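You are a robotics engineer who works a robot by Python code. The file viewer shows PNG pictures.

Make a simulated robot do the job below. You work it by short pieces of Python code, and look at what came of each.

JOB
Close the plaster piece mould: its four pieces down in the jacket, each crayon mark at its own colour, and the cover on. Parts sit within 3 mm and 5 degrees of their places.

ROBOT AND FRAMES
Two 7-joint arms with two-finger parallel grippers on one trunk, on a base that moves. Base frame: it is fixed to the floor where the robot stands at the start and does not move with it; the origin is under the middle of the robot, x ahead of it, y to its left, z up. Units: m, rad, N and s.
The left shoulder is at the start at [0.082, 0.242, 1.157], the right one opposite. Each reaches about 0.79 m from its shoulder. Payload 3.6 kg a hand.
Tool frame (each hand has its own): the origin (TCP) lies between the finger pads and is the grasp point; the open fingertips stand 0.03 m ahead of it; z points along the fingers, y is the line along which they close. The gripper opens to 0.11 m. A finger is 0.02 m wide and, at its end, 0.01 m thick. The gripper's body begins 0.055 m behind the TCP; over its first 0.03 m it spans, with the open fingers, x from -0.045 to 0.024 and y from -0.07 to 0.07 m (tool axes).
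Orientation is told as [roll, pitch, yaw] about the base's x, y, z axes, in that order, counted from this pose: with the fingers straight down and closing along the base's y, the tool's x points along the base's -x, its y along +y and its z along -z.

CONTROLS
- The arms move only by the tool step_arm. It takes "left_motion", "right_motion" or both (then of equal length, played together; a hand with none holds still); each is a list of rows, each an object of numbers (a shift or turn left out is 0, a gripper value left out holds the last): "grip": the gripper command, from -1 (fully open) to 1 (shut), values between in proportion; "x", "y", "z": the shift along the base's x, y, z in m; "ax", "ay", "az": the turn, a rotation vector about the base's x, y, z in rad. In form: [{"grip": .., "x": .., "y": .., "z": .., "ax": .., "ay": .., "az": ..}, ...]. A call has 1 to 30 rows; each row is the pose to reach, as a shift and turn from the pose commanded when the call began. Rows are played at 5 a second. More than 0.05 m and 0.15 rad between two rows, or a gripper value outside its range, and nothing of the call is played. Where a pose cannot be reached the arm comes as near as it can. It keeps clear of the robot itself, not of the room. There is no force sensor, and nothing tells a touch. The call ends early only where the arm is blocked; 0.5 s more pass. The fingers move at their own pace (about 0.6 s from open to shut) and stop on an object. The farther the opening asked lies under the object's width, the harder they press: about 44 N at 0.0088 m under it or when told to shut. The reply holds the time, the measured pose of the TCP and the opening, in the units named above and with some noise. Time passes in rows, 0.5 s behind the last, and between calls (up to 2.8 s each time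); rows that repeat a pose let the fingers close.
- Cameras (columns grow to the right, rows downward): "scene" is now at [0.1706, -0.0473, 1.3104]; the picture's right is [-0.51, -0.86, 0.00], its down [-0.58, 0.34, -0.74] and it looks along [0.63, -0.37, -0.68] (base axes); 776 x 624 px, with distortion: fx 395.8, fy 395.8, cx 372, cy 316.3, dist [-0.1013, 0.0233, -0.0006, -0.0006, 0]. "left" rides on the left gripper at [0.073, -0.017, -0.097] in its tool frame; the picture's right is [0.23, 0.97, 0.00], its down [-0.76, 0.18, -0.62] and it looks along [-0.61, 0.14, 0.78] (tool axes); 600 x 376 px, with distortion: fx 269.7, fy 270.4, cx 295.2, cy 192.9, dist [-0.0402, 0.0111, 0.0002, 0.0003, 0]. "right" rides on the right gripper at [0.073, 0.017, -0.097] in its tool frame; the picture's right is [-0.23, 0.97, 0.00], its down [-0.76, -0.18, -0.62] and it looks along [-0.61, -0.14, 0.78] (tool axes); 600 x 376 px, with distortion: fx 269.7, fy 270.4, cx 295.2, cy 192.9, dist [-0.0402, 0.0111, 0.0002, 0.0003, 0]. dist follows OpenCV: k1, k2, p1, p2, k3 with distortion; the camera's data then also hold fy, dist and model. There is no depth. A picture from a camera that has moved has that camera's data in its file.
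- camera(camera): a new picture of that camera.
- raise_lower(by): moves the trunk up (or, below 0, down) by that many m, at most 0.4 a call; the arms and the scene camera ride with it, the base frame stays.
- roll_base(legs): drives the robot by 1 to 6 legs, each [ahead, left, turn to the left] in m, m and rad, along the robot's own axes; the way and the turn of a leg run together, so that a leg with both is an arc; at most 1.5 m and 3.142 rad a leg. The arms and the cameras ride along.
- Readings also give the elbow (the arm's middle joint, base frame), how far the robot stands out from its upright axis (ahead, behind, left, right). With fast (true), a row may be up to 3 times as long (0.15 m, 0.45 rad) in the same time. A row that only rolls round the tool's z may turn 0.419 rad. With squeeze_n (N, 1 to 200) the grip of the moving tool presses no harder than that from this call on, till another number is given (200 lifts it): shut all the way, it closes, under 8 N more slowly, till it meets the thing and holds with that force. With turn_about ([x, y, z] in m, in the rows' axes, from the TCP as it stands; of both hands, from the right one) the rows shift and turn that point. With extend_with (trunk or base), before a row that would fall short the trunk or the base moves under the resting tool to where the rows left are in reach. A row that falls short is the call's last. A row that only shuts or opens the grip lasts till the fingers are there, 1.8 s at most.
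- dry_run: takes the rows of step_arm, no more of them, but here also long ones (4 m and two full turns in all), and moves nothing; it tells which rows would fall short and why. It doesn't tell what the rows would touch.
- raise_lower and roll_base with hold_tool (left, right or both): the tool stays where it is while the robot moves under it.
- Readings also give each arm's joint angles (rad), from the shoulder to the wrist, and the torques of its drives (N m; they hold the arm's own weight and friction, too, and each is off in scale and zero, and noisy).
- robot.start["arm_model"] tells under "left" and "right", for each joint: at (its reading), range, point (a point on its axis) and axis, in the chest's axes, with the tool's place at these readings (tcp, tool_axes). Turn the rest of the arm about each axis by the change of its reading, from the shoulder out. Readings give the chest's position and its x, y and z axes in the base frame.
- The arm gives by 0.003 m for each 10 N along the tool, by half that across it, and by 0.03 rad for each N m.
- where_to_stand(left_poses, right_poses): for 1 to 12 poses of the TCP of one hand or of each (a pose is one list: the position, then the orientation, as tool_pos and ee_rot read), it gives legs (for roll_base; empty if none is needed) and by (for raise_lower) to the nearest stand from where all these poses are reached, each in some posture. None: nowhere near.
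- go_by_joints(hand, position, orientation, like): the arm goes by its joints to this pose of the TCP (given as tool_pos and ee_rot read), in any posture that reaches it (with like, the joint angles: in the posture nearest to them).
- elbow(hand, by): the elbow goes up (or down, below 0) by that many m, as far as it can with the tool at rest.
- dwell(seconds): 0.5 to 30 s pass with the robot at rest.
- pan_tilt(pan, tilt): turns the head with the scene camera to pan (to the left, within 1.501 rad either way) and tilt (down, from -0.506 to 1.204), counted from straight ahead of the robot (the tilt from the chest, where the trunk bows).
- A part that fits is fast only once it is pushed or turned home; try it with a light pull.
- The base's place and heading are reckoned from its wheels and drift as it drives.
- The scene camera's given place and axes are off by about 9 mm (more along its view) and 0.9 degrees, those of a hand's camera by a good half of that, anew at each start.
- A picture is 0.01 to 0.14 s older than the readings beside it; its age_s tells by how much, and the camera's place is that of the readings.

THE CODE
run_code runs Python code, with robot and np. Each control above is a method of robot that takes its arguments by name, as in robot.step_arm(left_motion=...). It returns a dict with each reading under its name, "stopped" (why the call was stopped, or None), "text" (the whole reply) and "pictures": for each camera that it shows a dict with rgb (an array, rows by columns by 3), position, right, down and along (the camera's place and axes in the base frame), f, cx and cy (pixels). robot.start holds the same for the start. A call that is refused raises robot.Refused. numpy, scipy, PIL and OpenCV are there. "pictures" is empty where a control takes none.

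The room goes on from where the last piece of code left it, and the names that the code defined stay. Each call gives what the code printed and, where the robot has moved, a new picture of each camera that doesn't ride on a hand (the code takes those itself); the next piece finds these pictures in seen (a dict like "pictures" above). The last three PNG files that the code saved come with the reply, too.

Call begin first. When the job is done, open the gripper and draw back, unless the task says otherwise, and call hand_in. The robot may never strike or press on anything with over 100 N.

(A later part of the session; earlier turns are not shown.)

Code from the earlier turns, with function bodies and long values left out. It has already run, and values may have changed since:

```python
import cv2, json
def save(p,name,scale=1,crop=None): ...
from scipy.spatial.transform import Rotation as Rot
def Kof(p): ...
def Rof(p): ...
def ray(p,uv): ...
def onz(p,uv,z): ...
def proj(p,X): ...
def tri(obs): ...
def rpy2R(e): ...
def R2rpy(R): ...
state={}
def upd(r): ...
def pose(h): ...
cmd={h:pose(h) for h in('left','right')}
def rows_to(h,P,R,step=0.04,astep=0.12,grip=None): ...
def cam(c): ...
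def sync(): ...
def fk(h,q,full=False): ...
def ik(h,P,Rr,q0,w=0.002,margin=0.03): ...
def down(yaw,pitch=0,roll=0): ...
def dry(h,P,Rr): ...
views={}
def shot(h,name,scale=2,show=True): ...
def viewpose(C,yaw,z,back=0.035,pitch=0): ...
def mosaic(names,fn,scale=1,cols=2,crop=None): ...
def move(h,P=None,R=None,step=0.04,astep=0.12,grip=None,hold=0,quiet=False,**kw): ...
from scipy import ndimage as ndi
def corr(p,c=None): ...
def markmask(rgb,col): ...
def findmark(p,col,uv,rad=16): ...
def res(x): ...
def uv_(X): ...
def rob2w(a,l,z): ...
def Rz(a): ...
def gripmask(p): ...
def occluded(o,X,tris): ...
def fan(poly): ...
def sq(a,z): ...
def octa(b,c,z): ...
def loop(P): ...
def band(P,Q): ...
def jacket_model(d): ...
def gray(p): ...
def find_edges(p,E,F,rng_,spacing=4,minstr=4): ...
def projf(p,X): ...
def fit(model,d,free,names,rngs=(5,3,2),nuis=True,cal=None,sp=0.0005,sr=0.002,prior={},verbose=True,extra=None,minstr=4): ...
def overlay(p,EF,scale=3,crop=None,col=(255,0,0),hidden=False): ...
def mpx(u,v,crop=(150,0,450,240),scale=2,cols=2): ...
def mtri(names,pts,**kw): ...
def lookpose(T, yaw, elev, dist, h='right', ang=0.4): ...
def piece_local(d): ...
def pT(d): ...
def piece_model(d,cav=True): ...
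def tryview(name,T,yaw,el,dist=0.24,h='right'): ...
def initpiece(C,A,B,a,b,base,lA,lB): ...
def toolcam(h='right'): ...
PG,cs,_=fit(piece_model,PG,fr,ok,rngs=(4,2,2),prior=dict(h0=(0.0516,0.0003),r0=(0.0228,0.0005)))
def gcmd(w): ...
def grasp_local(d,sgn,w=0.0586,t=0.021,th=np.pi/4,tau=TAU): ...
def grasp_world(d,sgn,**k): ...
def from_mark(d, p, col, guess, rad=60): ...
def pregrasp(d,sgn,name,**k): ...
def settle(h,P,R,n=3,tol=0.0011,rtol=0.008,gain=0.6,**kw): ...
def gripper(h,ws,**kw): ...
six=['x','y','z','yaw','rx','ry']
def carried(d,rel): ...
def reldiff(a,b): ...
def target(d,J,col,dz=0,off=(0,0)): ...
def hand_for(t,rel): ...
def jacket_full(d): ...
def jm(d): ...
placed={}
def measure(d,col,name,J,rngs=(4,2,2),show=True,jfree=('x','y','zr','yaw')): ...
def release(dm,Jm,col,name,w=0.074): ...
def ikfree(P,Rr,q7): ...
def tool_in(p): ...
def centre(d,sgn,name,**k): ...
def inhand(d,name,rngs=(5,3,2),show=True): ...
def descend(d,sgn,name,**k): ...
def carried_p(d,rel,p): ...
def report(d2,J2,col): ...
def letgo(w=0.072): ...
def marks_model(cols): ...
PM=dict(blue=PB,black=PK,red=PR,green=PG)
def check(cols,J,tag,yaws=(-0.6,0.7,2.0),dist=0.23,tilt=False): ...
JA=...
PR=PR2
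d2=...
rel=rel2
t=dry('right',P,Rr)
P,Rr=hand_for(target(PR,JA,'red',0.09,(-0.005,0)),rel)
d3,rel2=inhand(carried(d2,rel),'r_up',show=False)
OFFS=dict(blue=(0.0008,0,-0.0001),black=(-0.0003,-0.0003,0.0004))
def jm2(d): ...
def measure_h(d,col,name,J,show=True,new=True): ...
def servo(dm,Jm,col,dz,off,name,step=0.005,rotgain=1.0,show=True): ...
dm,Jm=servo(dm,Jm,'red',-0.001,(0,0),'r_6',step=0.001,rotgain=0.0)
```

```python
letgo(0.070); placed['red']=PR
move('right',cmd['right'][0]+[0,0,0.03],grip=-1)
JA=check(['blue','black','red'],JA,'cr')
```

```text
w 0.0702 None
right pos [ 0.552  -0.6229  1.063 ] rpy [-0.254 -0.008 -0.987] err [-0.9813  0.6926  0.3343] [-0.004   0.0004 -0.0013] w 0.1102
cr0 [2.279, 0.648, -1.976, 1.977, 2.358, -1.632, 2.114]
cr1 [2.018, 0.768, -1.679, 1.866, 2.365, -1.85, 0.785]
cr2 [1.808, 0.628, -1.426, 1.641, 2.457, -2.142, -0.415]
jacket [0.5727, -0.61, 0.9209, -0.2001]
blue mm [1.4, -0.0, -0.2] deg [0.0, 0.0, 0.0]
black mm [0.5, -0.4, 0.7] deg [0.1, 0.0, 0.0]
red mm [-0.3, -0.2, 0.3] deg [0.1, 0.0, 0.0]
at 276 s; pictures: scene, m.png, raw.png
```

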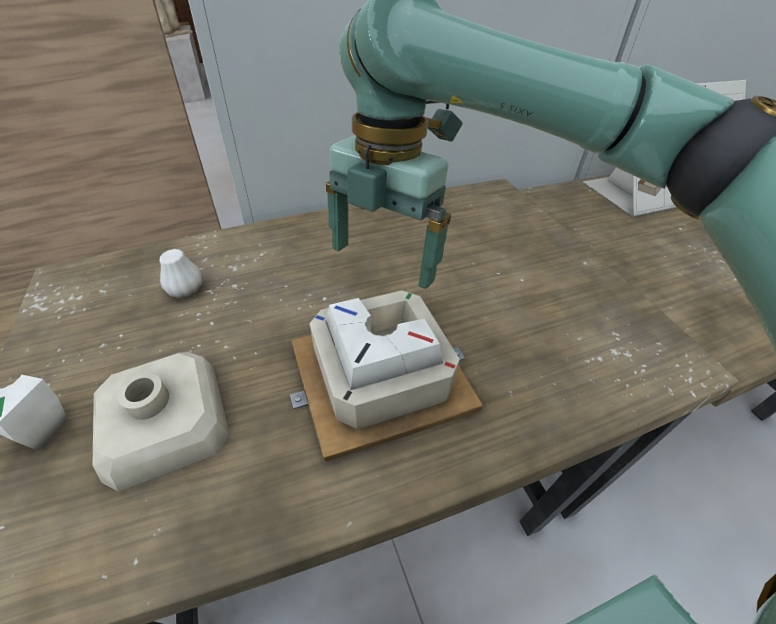

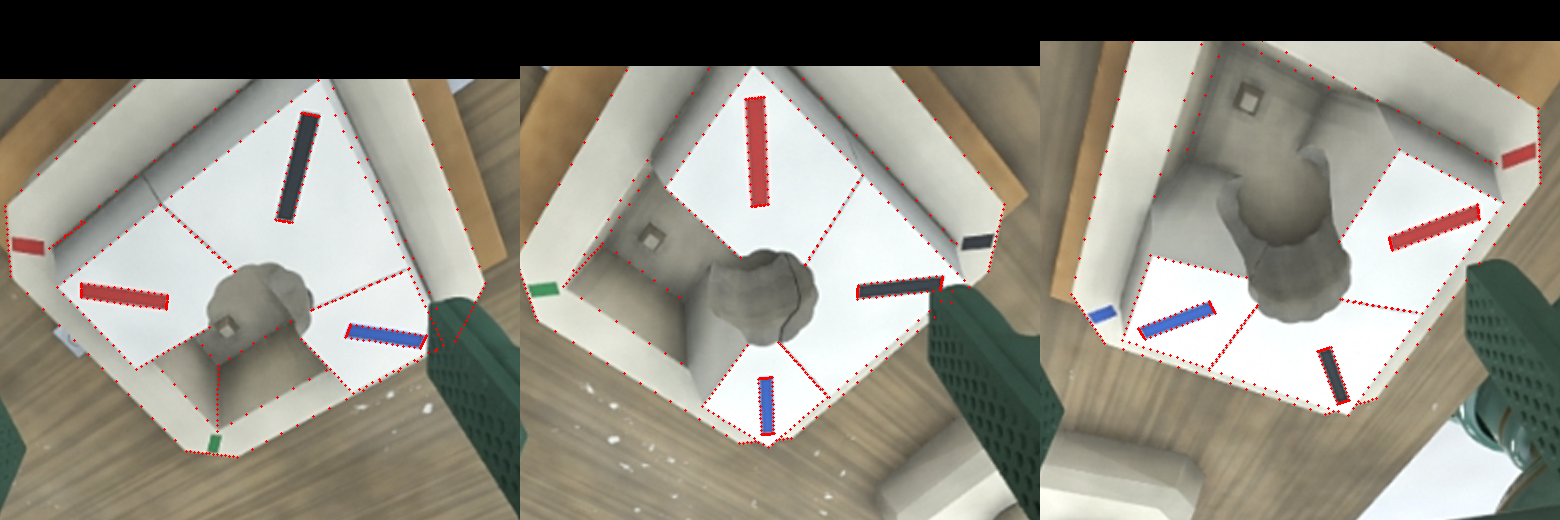

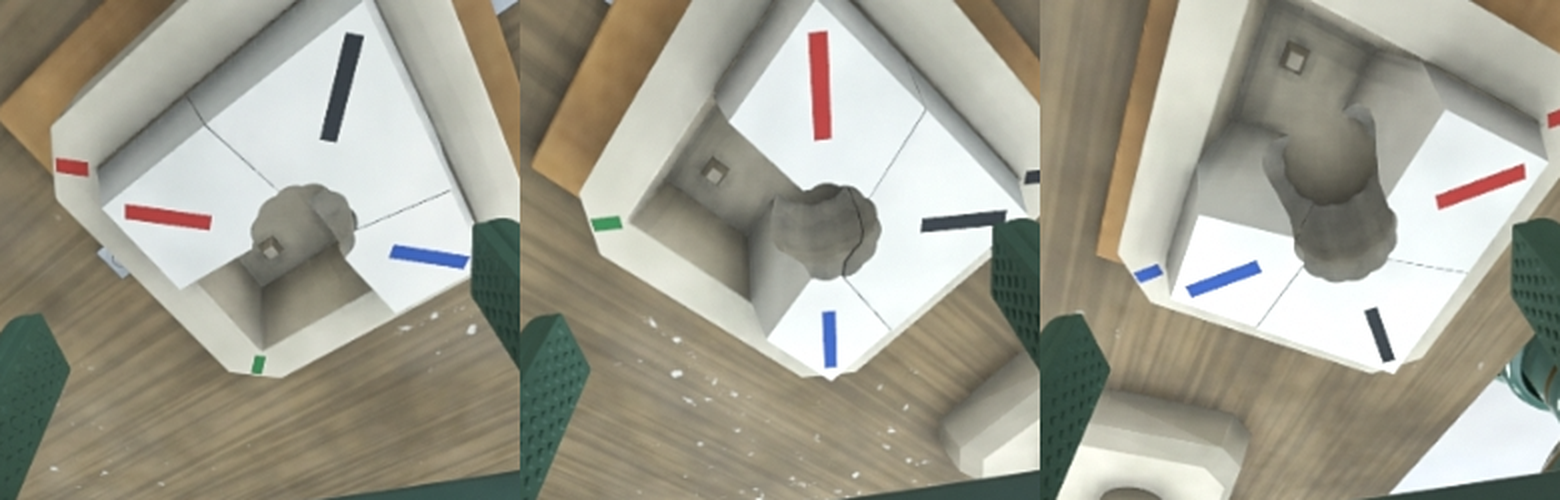

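```python
OFFS=dict(blue=(0.0014,0,-0.0002),black=(0.0005,-0.0004,0.0007),red=(-0.0003,-0.0002,0.0003))
move('right',rob2w(0.48,-0.24,1.09),down(1.3))
r=upd(robot.roll_base(legs=[[-0.03,0,-0.008],[0,0.50,0]])); print(r['stopped'],state['robot x, y, heading']); sync()
upd(robot.pan_tilt(pan=-0.35,tilt=0.8))
GP=np.array([0.722,-0.160,0.90]); ok=[]
for i,(yaw,el) in enumerate([(-0.4,1.05),(0.6,1.05),(1.5,1.15)]):
    if tryview('gg%d'%i,GP,yaw,el,0.23): ok.append('gg%d'%i)
g=from_mark(PG,corr(views[ok[-1]]),'green',PG); print(g['x'],g['y'],g['yaw'])
PG2,cs,_=fit(piece_model,g,['x','y','z','yaw'],ok,rngs=(6,3,2))
mosaic([overlay(p,piece_model(PG2),3,400) for p in cs],'m.png',cols=3)
print(dry('right',*grasp_world(PG2,1)))
```

```text
right pos [ 0.557  -0.6963  1.0903] rpy [ 0.002 -0.006  1.298] err [ 0.687  -1.2463  0.3   ] [ 0.0063  0.0003 -0.002 ] w 0.1102
None [0.1998, 0.1301, -0.188]
gg0 [2.07, 0.677, -1.918, 1.724, 2.175, -1.625, 1.703]
gg1 [1.885, 0.749, -1.677, 1.585, 2.213, -1.738, 0.574]
gg2 [1.796, 0.571, -1.543, 1.326, 2.286, -2.0, -0.267]
0.7712568421817425 -0.15857994428865857 2.2972761260858294
n [97, 86, 72] rms 0.294
x 0.7718(0.0004), y -0.1601(0.0004), z 0.8389(0.0004), yaw 2.3001(0.0024)
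every row is in reach
at 291 s; pictures: scene, m.png
```

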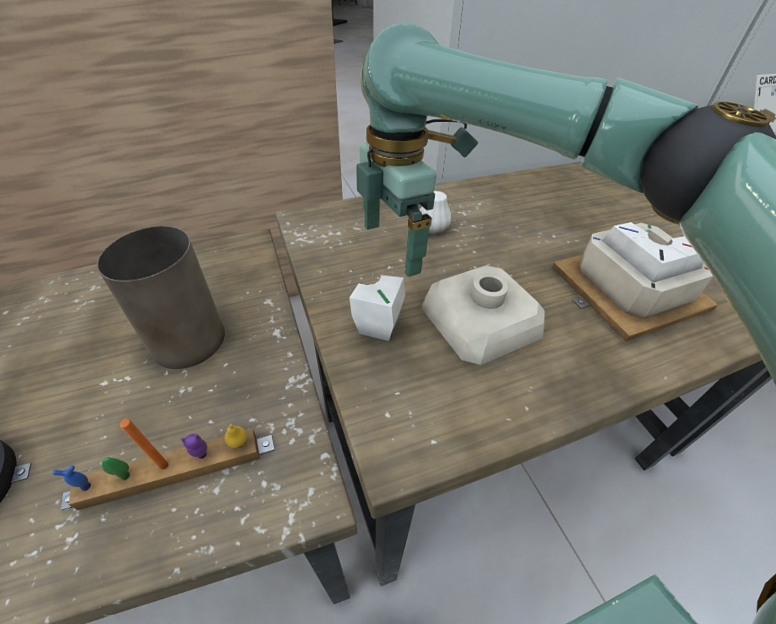

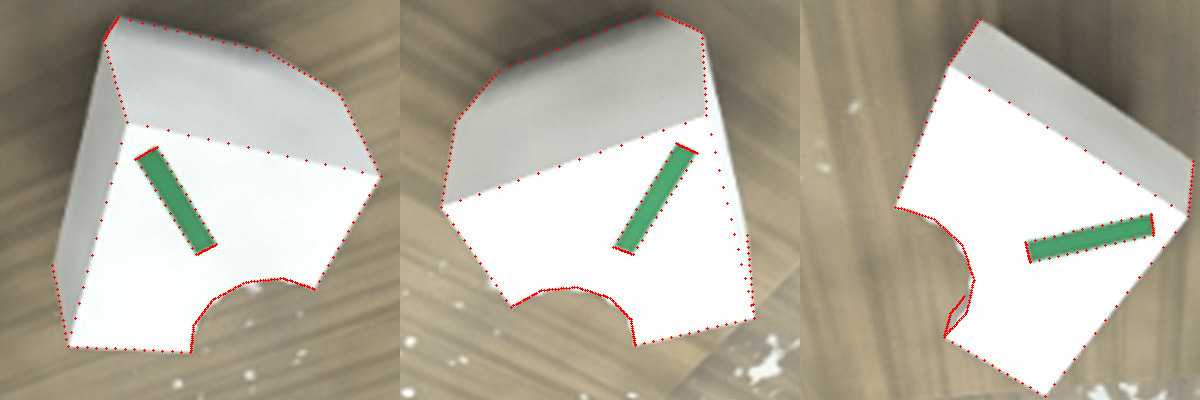

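```python
PG=PG2; PM['green']=PG
PGp=pregrasp(PG,1,'g_pre')
if np.hypot(PGp['x']-PG['x'],PGp['y']-PG['y'])<0.004:
    PGd=descend(PGp,1,'g_dn')
    gripper('right',[0.072,0.066,0.062,0.058,0.054,0.05,0.0,0.0],squeeze_n=25)
    d2,rel=inhand(PGd,'g_gr')
```

```text
settled err mm [ 0.3 -0.7 -0.5] [0.0011 0.0009 0.0033] w 0.0801
n [93] rms 0.305
x 0.7716(0.0001), y -0.1619(0.0001), yaw 2.3007(0.0027)
was [0.7718, -0.1601, 0.8389, 2.3001] [1.745, 0.379, -1.625, 1.031, 2.484, -2.168, -0.286]
tool-frame err mm [-2.2  0.7 -1.4] [0.001 0.005 0.   ]
tool-frame err mm [-0.5 -0.1  0.3] [0.001 0.003 0.   ]
w 0.0585 None
n [81] rms 0.226
x 0.7752(0.0017), y -0.1576(0.0014), z 0.8397(0.0005), yaw 2.2920(0.0033), rx -0.0655(0.0216), ry 0.0218(0.0108)
at 299 s; pictures: scene, a.png, g_gr.png
```

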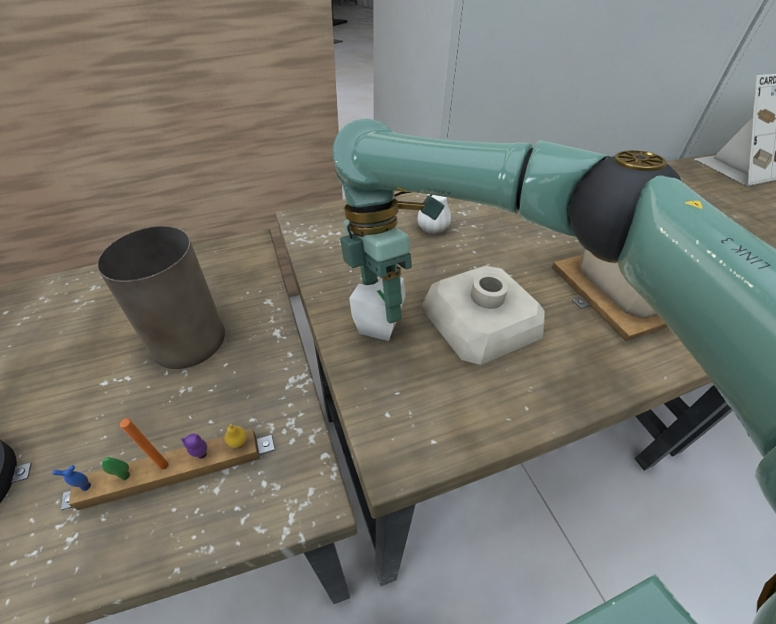

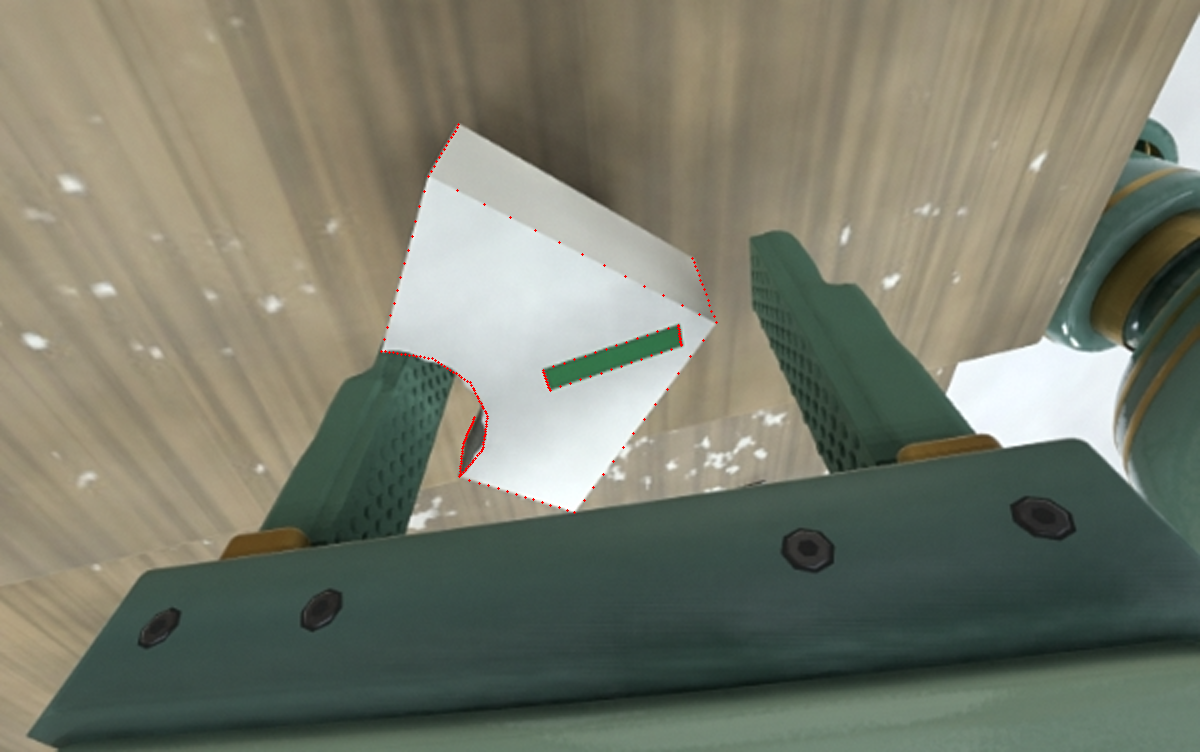

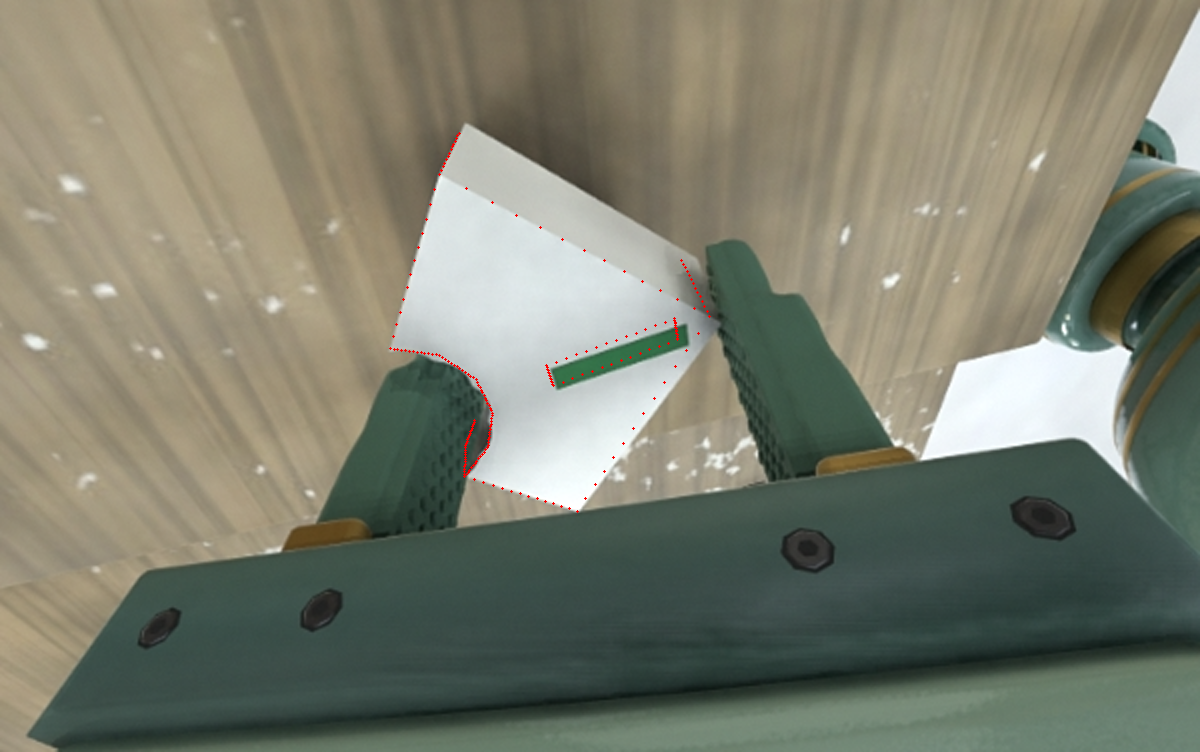

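```python
def gripmask(p):
    a=cv2.GaussianBlur(p['rgb'],(0,0),0.8).astype(float)
    m=(a[...,1]-a[...,0]>12)&(a[...,2]-a[...,0]>4)&(a[...,1]>=a[...,2]-4)
    gm=ndi.binary_dilation(ndi.binary_opening((a[...,1]-a[...,2]>32)&(a[...,1]-a[...,0]>45),iterations=1),iterations=3)
    m=ndi.binary_opening(m&~gm,iterations=2); return ndi.binary_dilation(m,iterations=4)
for v in views.values(): v.pop('g',None)
p=views['g_gr']
g=dict(PGd); g.update(rx=0,ry=0)
g,cs,_=fit(piece_model,g,['x','y','z','yaw'],['g_gr'],rngs=(8,5,3,2),nuis=False)
g,cs,_=fit(piece_model,g,six,['g_gr'],rngs=(2,2),nuis=False,prior=dict(rx=(0,0.008),ry=(0,0.008)))
save(overlay(cs[0],piece_model(g),2),'a.png')
Rm,c=pT(g); tp,tR=tool_in(p); rel=(tR.T@Rm,tR.T@(c-tp)); d2=g
```

```text
n [145] rms 0.304
x 0.7698(0.0000), y -0.1605(0.0001), z 0.8404(0.0001), yaw 2.2949(0.0017)
n [145] rms 0.299
x 0.7699(0.0003), y -0.1608(0.0005), z 0.8406(0.0003), yaw 2.2946(0.0018), rx 0.0010(0.0033), ry 0.0025(0.0049)
at 299 s; pictures: a.png
```

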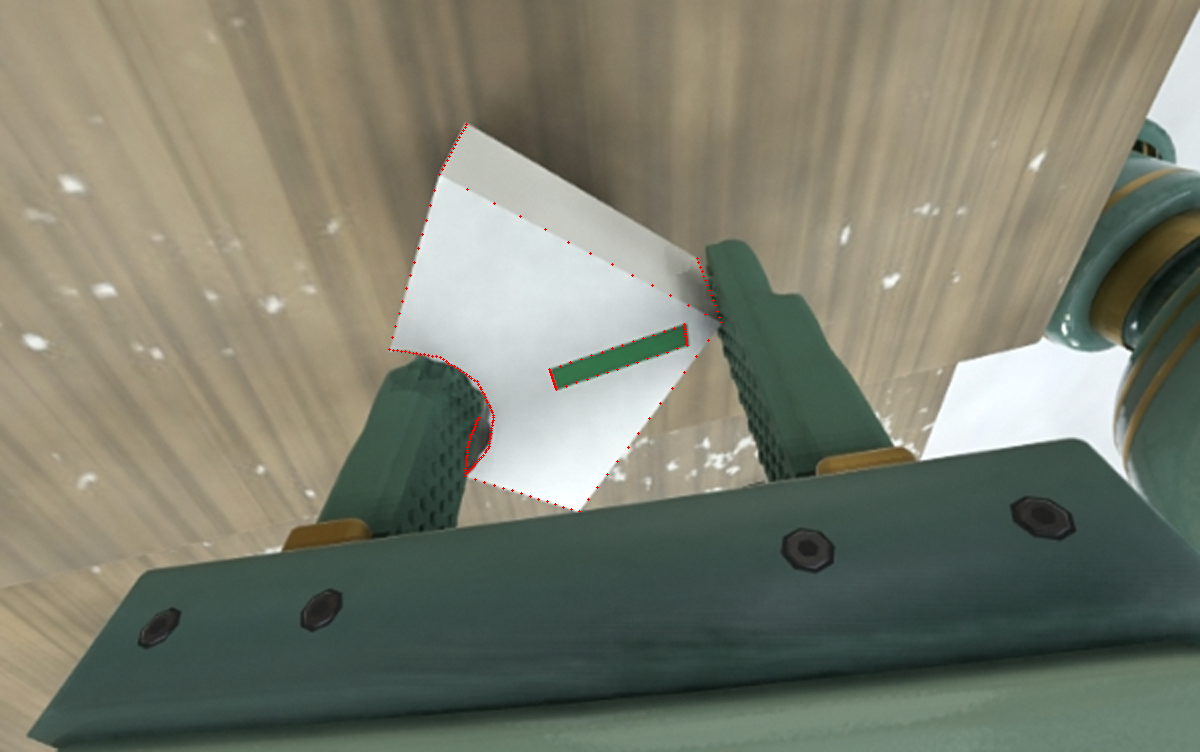

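```python
def holdcheck(d,name):
    p=shot('right',name,show=False); g=carried_p(d,rel,p)
    g2,cs,_=fit(piece_model,g,six,[name],rngs=(4,2,2),nuis=False,prior=dict(rx=(g['rx'],0.01),ry=(g['ry'],0.01)),verbose=False)
    Rm,c=pT(g2); tp,tR=tool_in(p); r2=(tR.T@Rm,tR.T@(c-tp)); reldiff(rel,r2); return r2
move('right',cmd['right'][0]+[0,0,0.02],step=0.005,hold=3)
holdcheck(PG,'g_up')
move('right',cmd['right'][0]+[-0.02,0,0.06],step=0.02)
move('right',cmd['right'][0]+[-0.05,0,0.075],step=0.02)
print(uv_(pose('right')[0]))
r=upd(robot.roll_base(legs=[[0,-0.38,0],[0.02,0,0]])); print(r['stopped'],state['robot x, y, heading']); sync()
holdcheck(PG,'g_up2'); save(views['g_up2'],'a.png',2)
```

```text
right pos [ 0.7249 -0.1606  0.9406] rpy [0.245 0.002 1.516] err [-0.2854 -3.0334 -0.0509] [0.0006 0.0024 0.0003] w 0.0585
rel change: rot [0.0024 0.0025 0.0005] mid-point mm [ 0.1 -0.1 -0.1]
right pos [ 0.7053 -0.1585  1.001 ] rpy [0.243 0.    1.516] err [ 0.1146 -0.9334  0.3491] [0.0025 0.0002 0.0003] w 0.0584
right pos [ 0.6537 -0.1606  1.0773] rpy [0.242 0.    1.515] err [-1.4854 -3.0334  1.6491] [ 0.0025 -0.0008 -0.0007] w 0.0584
[ 0.5003 -0.2003  1.0773]
None [0.151, -0.2367, -0.176]
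rel change: rot [ 0.0018 -0.0018 -0.0017] mid-point mm [-0.1 -0.1 -0. ]
at 306 s; pictures: scene, a.png
```

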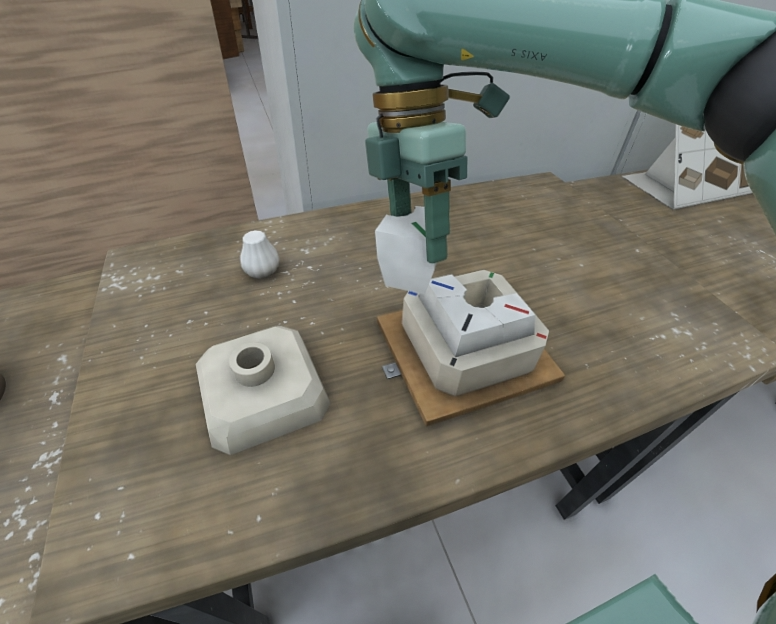

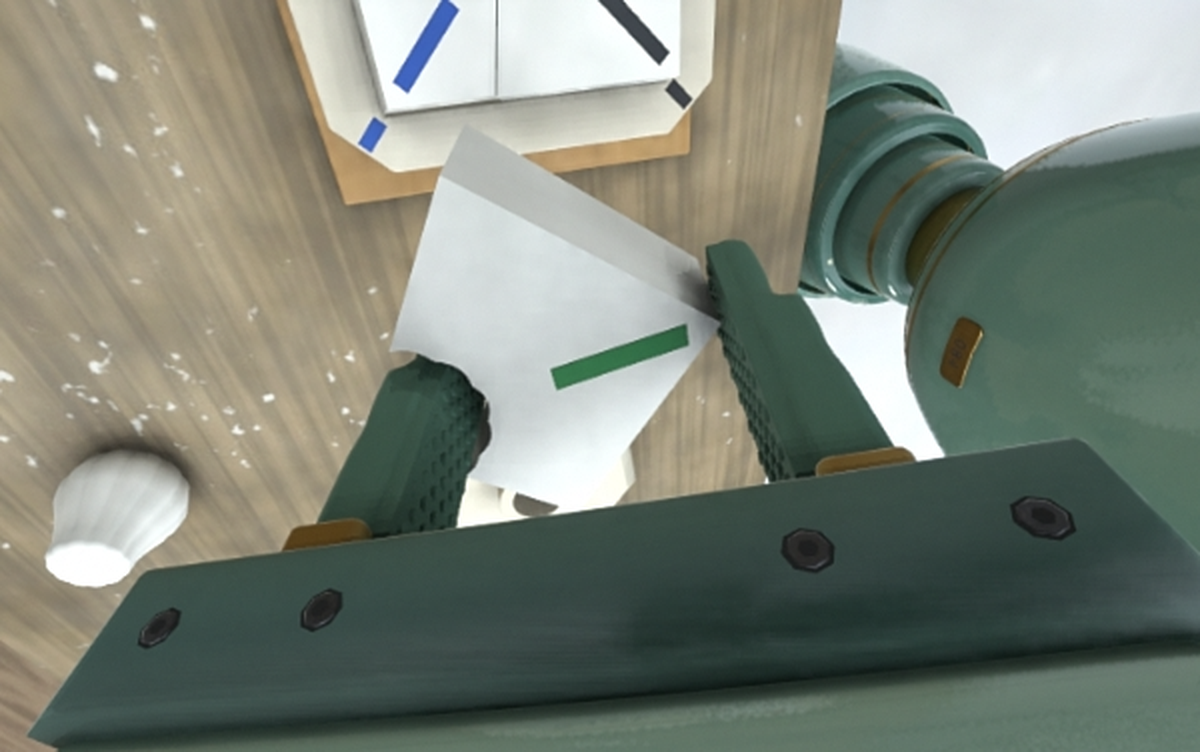

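```python
P,Rr=hand_for(target(PG,JA,'green',0.115),rel)
t=dry('right',P,Rr); print(t); assert 'every' in t
move('right',P,Rr,step=0.025,astep=0.1,hold=2); print(state['right_joint angles'])
holdcheck(PG,'g_ov')
p=views['g_ov']; dg=carried_p(PG,rel,p)
JC,cs,_=fit(jm2,JA,['x','y','yaw'],['g_ov'],rngs=(14,8,4,2),nuis=False,extra=piece_model(dg)[1])
dm,Jm=measure_h(PG,'green','g_ov',JC,new=False)
```

```text
every row is in reach
right pos [ 0.5972 -0.6461  1.0715] rpy [ 0.246 -0.005 -2.55 ] err [-1.0592  0.7965  0.64  ] [ 0.0005  0.004  -0.001 ] w 0.0584
[1.716, 0.981, -1.248, 1.854, 2.318, -2.426, -2.176]
rel change: rot [0.0029 0.0044 0.0006] mid-point mm [ 0.3 -0.1 -0.2]
n [148] rms 0.545
x 0.5750(0.0001), y -0.6072(0.0001), yaw -0.1907(0.0021)
mark px off [-0.1  0.3] green jacket [0.5741, -0.6071, 0.9194, -0.1963] | offset mm: foot [  1.5  -2.6 115.9] top [  1.4  -2.3 115.9] rot deg [-0.2 -0.1 -0.3]
at 312 s; pictures: scene, g_ov.png
```

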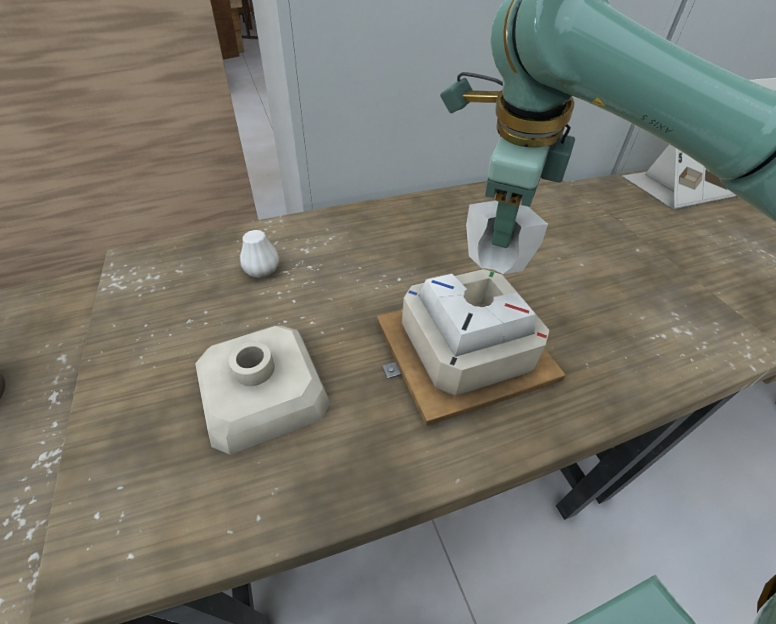

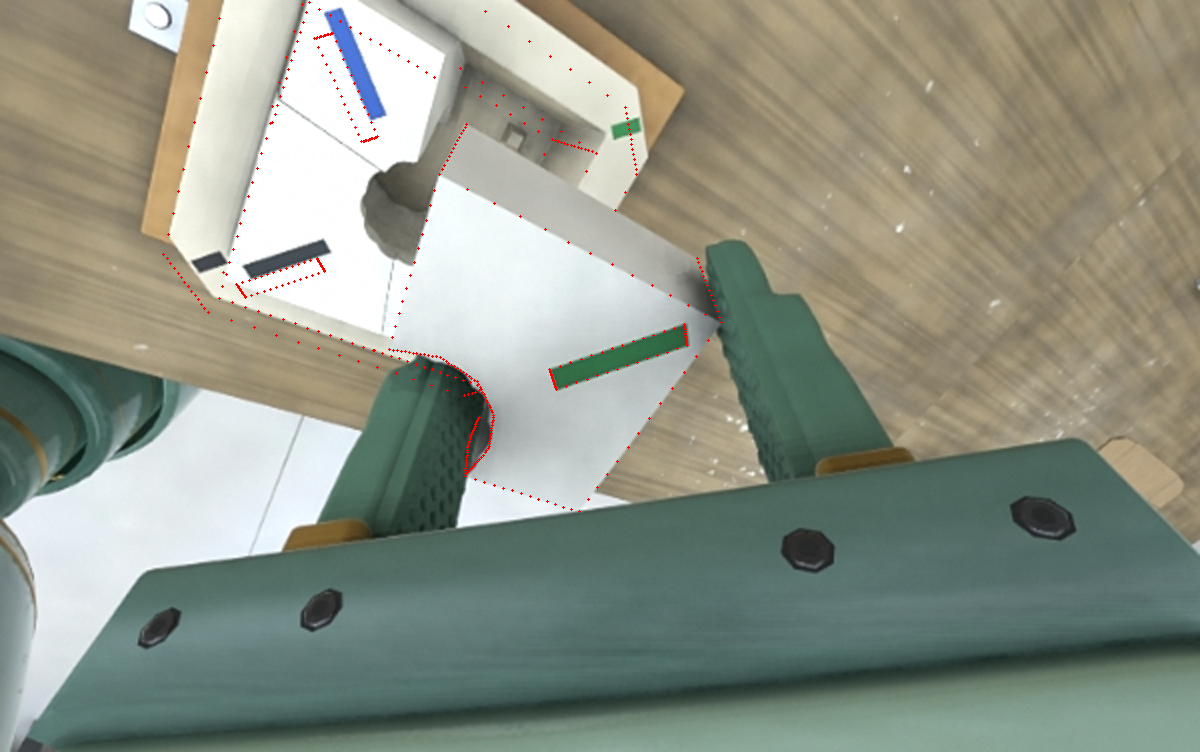

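```python
pc=corr(p)
a_=onz(pc,(208/2,261/2),0.921); b_=onz(pc,(626/2,129/2),0.921); print(a_,b_,np.linalg.norm(a_-b_))
JC=dict(JA); JC['x'],JC['y']=((a_+b_)/2)[:2]; JC['yaw']=np.arctan2(*(b_-a_)[1::-1])+np.pi/4; print(JC)
JC,cs,_=fit(jm2,JC,['x','y','yaw'],['g_ov'],rngs=(4,2),nuis=False,extra=piece_model(dg)[1])
dm,Jm=measure_h(PG,'green','g_ov',JC,new=False)
```

```text
[ 0.5307 -0.5308  0.921 ] [ 0.6352 -0.6876  0.921 ] 0.18844256589344344
{'x': np.float64(0.5829409735738247), 'y': np.float64(-0.6092102689351453), 'yaw': np.float64(-0.1979457703726667), 'zr': np.float64(0.9208773630957602), 'zf': np.float64(0.8749139953408704), 'at': np.float64(0.060607385913521834), 'ab': np.float64(0.05212599515483747), 'b': np.float64(0.08269210142582123), 'c': np.float64(0.020607376415759764)}
n [255] rms 0.546
x 0.5831(0.0001), y -0.6086(0.0001), yaw -0.1930(0.0011)
mark px off [-0.1  0.3] green jacket [0.5828, -0.6087, 0.9196, -0.1895] | offset mm: foot [  1.8 -11.8 115.7] top [  1.6 -11.4 115.7] rot deg [-0.2 -0.1 -0.7]
at 312 s; pictures: g_ov.png
```

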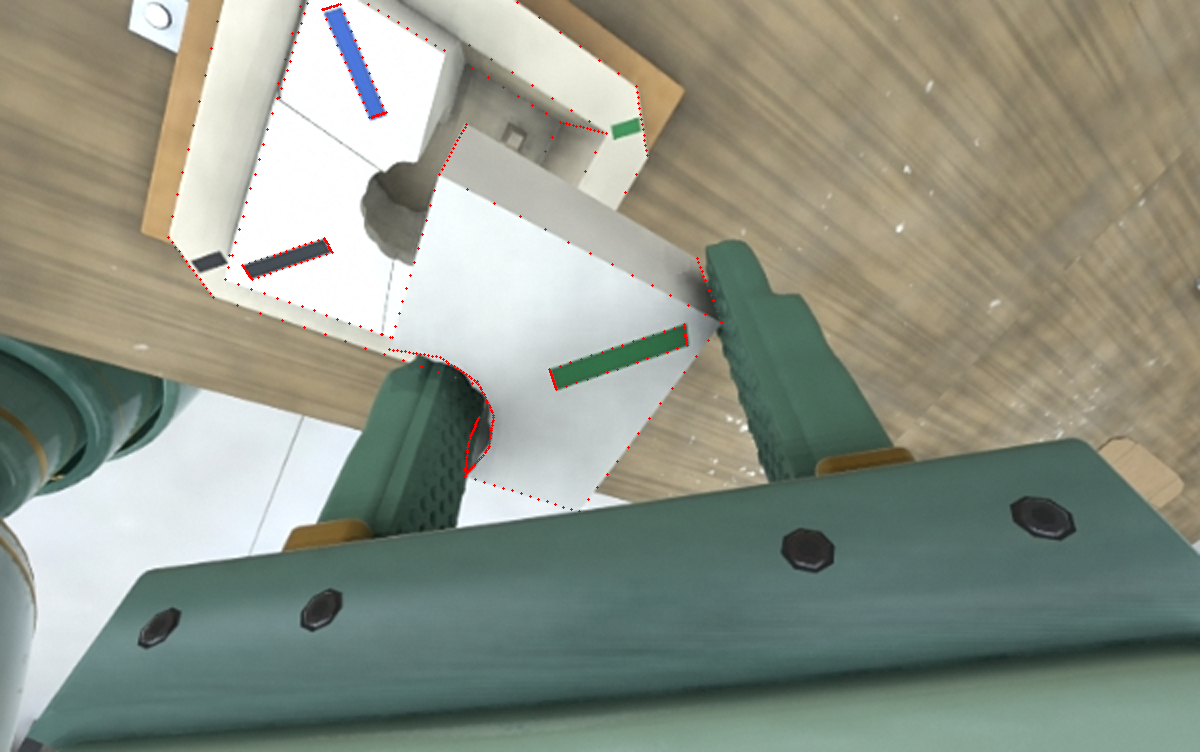

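```python
OFFS['blue']=(0.0005,0,-0.0002)
dm,Jm=servo(dm,Jm,'green',0.09,(0,0),'g_0',step=0.008,show=False)
dm,Jm=servo(dm,Jm,'green',0.05,(0,0),'g_1',step=0.006)
dm,Jm=servo(dm,Jm,'green',0.022,(0,0),'g_2',step=0.005)
```

```text
hand err mm [-2.1  1.5  1.6] w 0.0584 tq [10.39, 1.49, 9.44, 0.09, -0.21, -0.13, 0.05]
mark px off [-0.5  0.3] green jacket [0.582, -0.6107, 0.9205, -0.1936] | offset mm: foot [-1.2  0.4 90.6] top [-1.   0.  90.6] rot deg [0.2 0.2 0.5]
hand err mm [-1.4 -0.5 -0. ] w 0.0584 tq [10.09, 1.31, 9.19, 0.31, -0.25, -0.21, 0.06]
mark px off [-0.4  0.3] green jacket [0.5825, -0.6098, 0.9212, -0.1927] | offset mm: foot [ 0.9  0.6 49.5] top [ 0.4  0.8 49.5] rot deg [-0.1 -0.4  0. ]
hand err mm [-0.8  1.1  0.4] w 0.0584 tq [10.09, 2.16, 9.19, 0.44, -0.3, -0.12, 0.03]
mark px off [-0.3  0.3] green jacket [0.5831, -0.6086, 0.9211, -0.1959] | offset mm: foot [ 0.3  0.7 21.1] top [ 0.5  0.7 21.1] rot deg [0.  0.1 0. ]
at 316 s; pictures: scene, g_1.png, g_2.png
```

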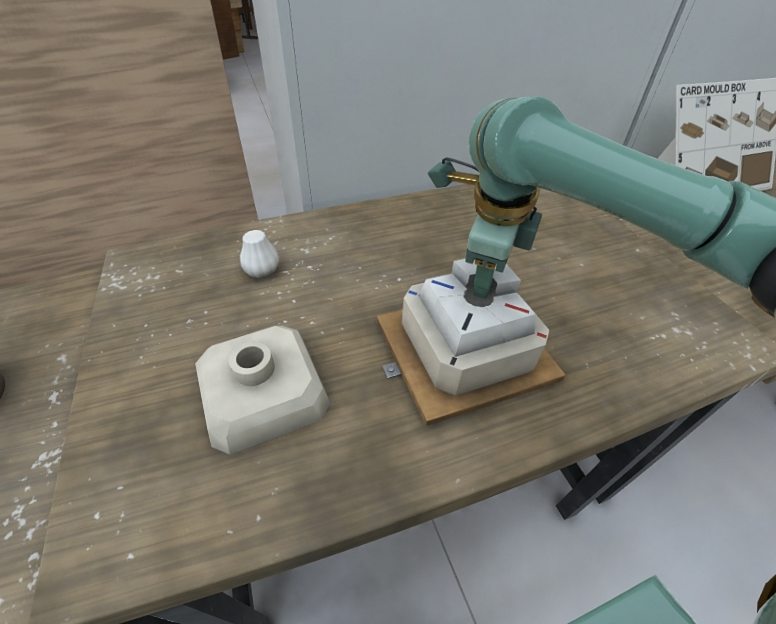

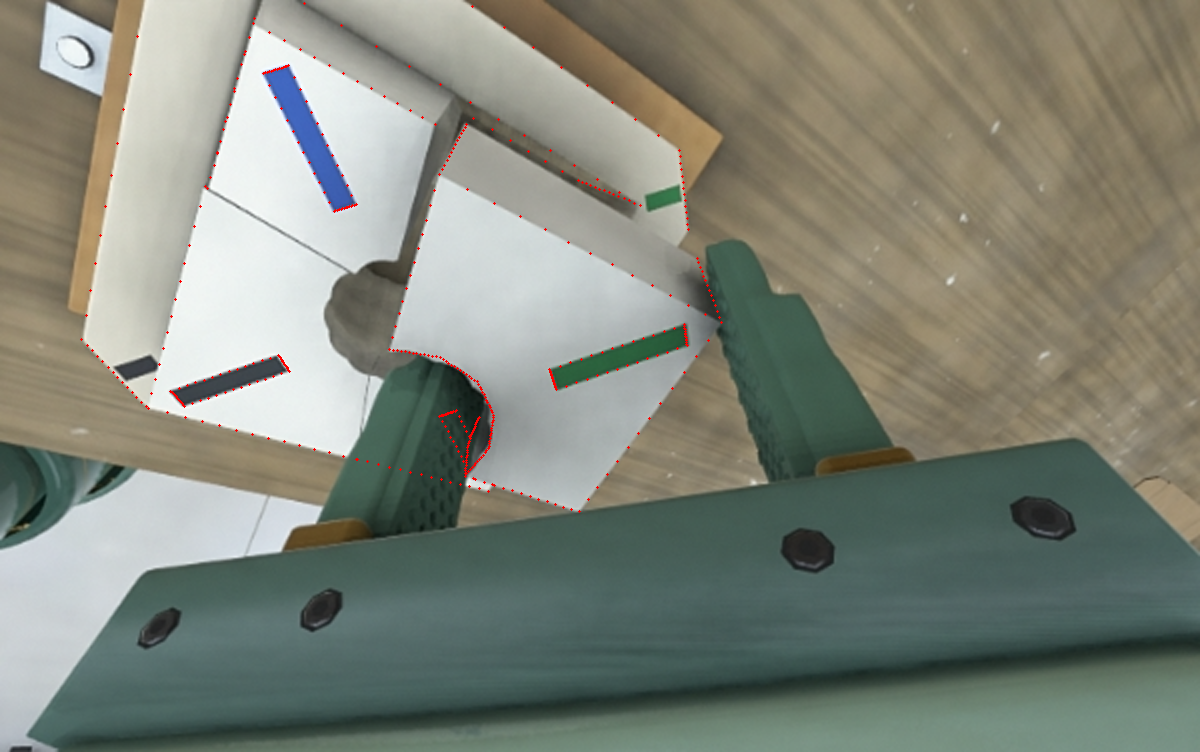

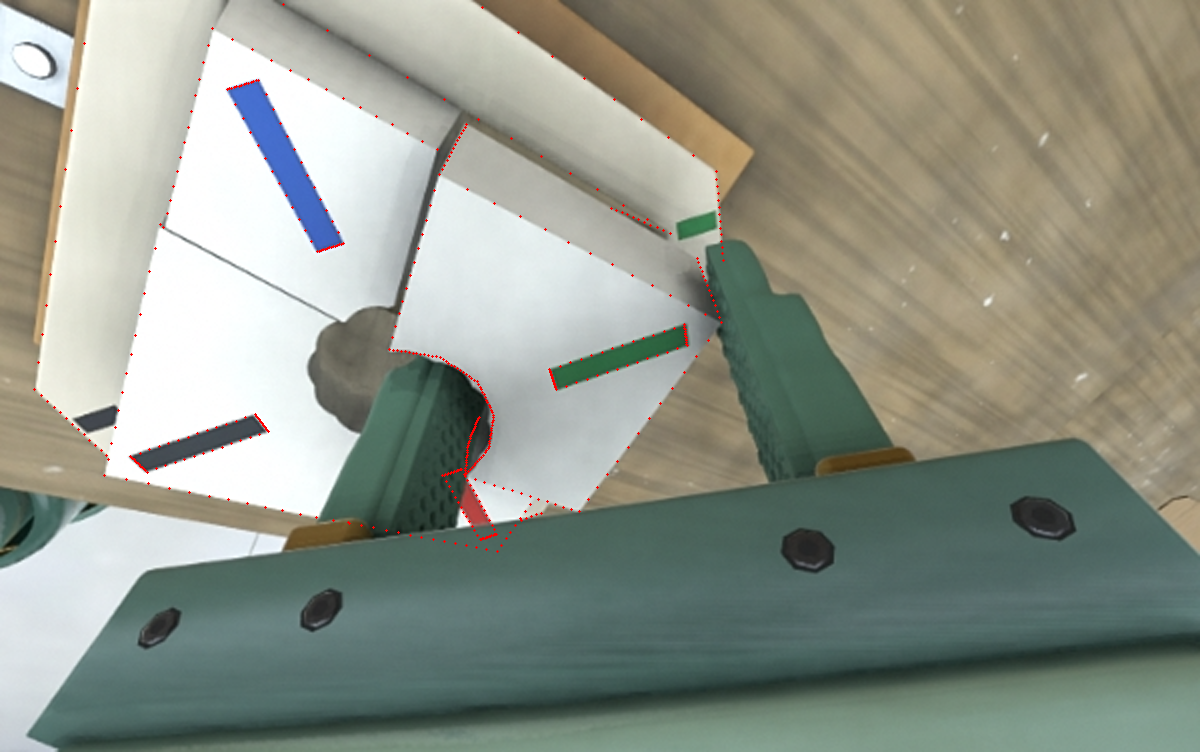

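```python
dm,Jm=servo(dm,Jm,'green',0.009,(0.0002,0.0002),'g_3',step=0.003,rotgain=0.5,show=False)
dm,Jm=servo(dm,Jm,'green',0.0035,(0.0002,0.0002),'g_4',step=0.002,rotgain=0.4,show=False)
dm,Jm=servo(dm,Jm,'green',0.0,(0.0002,0.0002),'g_5',step=0.001,rotgain=0.3)
```

```text
hand err mm [-1.5 -0.8  1.1] w 0.0584 tq [10.17, 2.69, 9.27, 0.89, -0.16, -0.08, 0.04]
mark px off [-0.2  0.3] green jacket [0.5819, -0.6087, 0.9212, -0.1937] | offset mm: foot [ 0.  -0.5  9.1] top [ 0.1 -0.7  9.1] rot deg [ 0.1  0.  -0. ]
hand err mm [-0.1  1.2  0.7] w 0.0584 tq [9.32, 2.37, 9.38, 0.97, -0.02, 0.18, 0.06]
mark px off [0.  0.2] green jacket [0.5806, -0.609, 0.9207, -0.1845] | offset mm: foot [0.4 1.  4. ] top [0.4 0.8 4. ] rot deg [ 0.1  0.  -0.4]
hand err mm [-0.4 -0.7  1.2] w 0.0584 tq [9.49, 2.05, 9.05, 1.04, 0.04, 0.16, 0.04]
mark px off [-0.   0.3] green jacket [0.5824, -0.6087, 0.9209, -0.1874] | offset mm: foot [1.2 0.2 0.5] top [ 1.1 -0.1  0.5] rot deg [ 0.2 -0.1 -0.4]
at 321 s; pictures: scene, g_5.png
```

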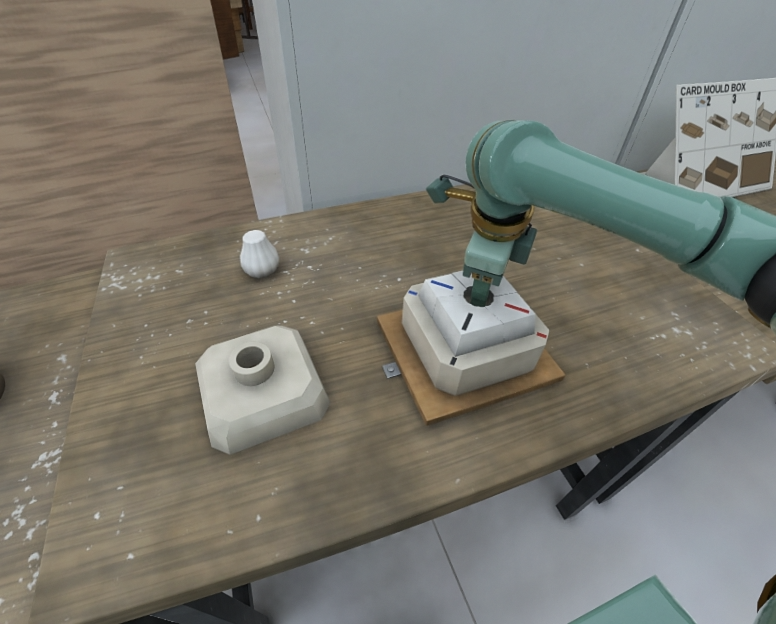

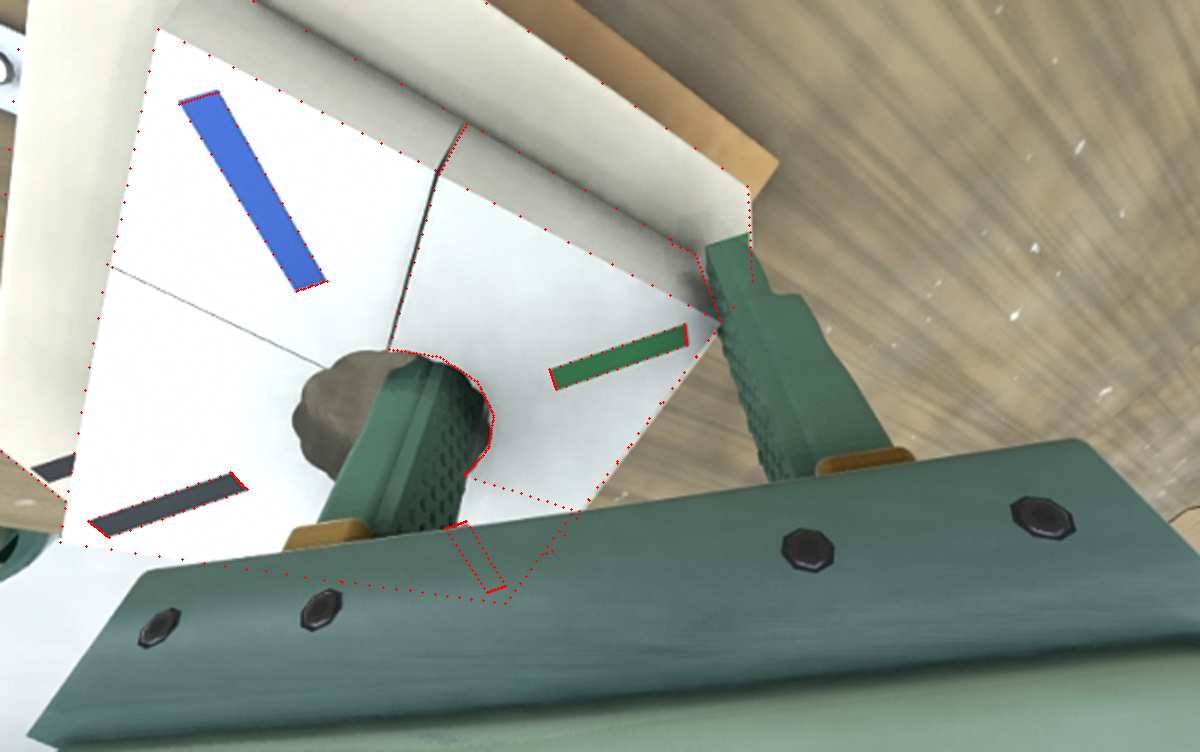

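```python
dm,Jm=servo(dm,Jm,'green',-0.0008,(0.0005,0.0002),'g_6',step=0.001,rotgain=0.3,show=False)
letgo(0.069); placed['green']=PG
move('right',cmd['right'][0]+[0,0,0.03],grip=-1)
JC=check(['blue','black','red','green'],Jm,'cg',yaws=(2.9,1.7,0.6,-0.6))
```

```text
hand err mm [-1.8  0.4  1.2] w 0.0584 tq [9.15, 1.3, 8.56, 0.91, 0.24, 0.5, 0.03]
mark px off [-0.7  0.5] green jacket [0.5812, -0.6085, 0.9206, -0.1863] | offset mm: foot [ 1.1  0.1 -0.3] top [ 0.8 -0.  -0.3] rot deg [ 0.1 -0.2 -0.4]
w 0.0685 None
right pos [ 0.5953 -0.6316  1.0618] rpy [ 0.245 -0.002 -2.54 ] err [-2.5987 -0.7392  0.2358] [-0.001   0.0017  0.0016] w 0.11
cg0 [1.852, 0.862, -1.477, 1.651, 2.519, -2.241, -1.464]
cg1 [1.988, 0.981, -1.665, 1.676, 2.459, -2.012, -0.504]
cg2 [2.147, 1.094, -1.836, 1.864, 2.377, -1.873, 0.576]
cg3 [2.34, 1.028, -2.066, 2.002, 2.337, -1.768, 1.862]
jacket [0.5816, -0.6104, 0.9205, -0.1944]
blue mm [0.7, 0.9, 0.3] deg [-0.1, 0.0, 0.0]
black mm [0.6, -0.4, 1.2] deg [0.1, 0.0, 0.0]
red mm [-0.5, -0.3, 0.6] deg [-0.2, 0.0, 0.0]
green mm [-0.8, 0.5, 0.2] deg [-0.0, 0.0, 0.0]
at 337 s; pictures: scene
```

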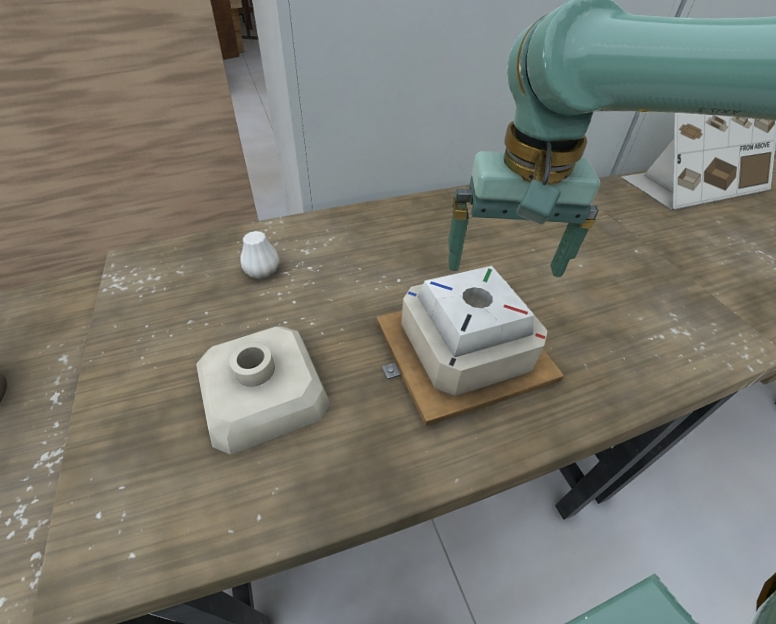

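View /workdir/runs/start0/raw.png

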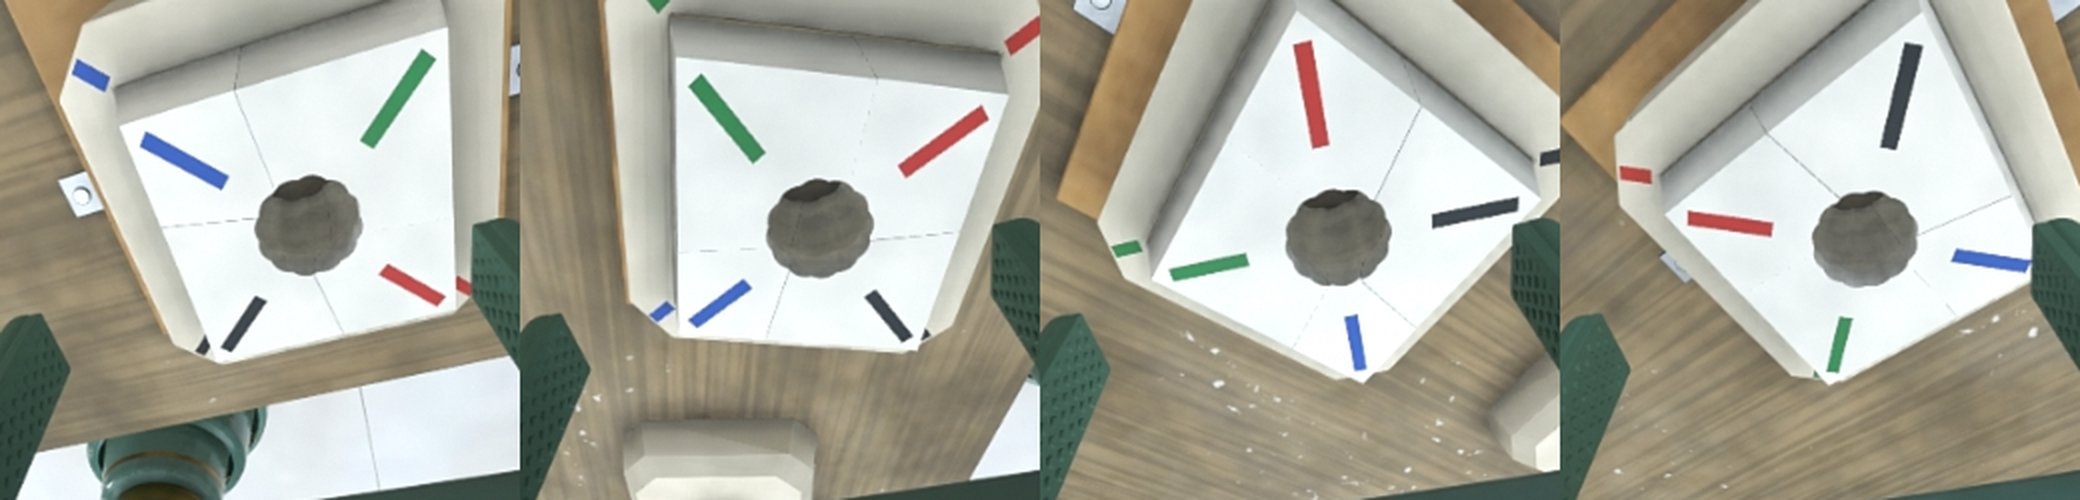

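```python
mosaic(['cg0','cg1','cg2','cg3'],'a.png',2,crop=(150,0,450,260),cols=2)
CP=np.array([0.658,-0.318,0.89]); okc=[]
for i,(yaw,el) in enumerate([(-0.7,1.05),(0.3,1.05),(1.3,1.1),(2.2,1.15)]):
    if tryview('cv%d'%i,CP,yaw,el,0.27): okc.append('cv%d'%i)
mosaic(okc,'m.png',2,crop=(150,0,450,240),cols=2)
```

```text
cv0 [2.246, 0.063, -1.965, 1.634, 2.409, -1.504, 2.377]
cv1 [2.044, 0.34, -1.751, 1.772, 2.232, -1.632, 1.421]
cv2 [1.854, 0.297, -1.539, 1.477, 2.32, -1.92, 0.326]
cv3 [1.761, 0.098, -1.386, 1.187, 2.32, -2.187, -0.515]
at 345 s; pictures: scene, a.png, m.png
```

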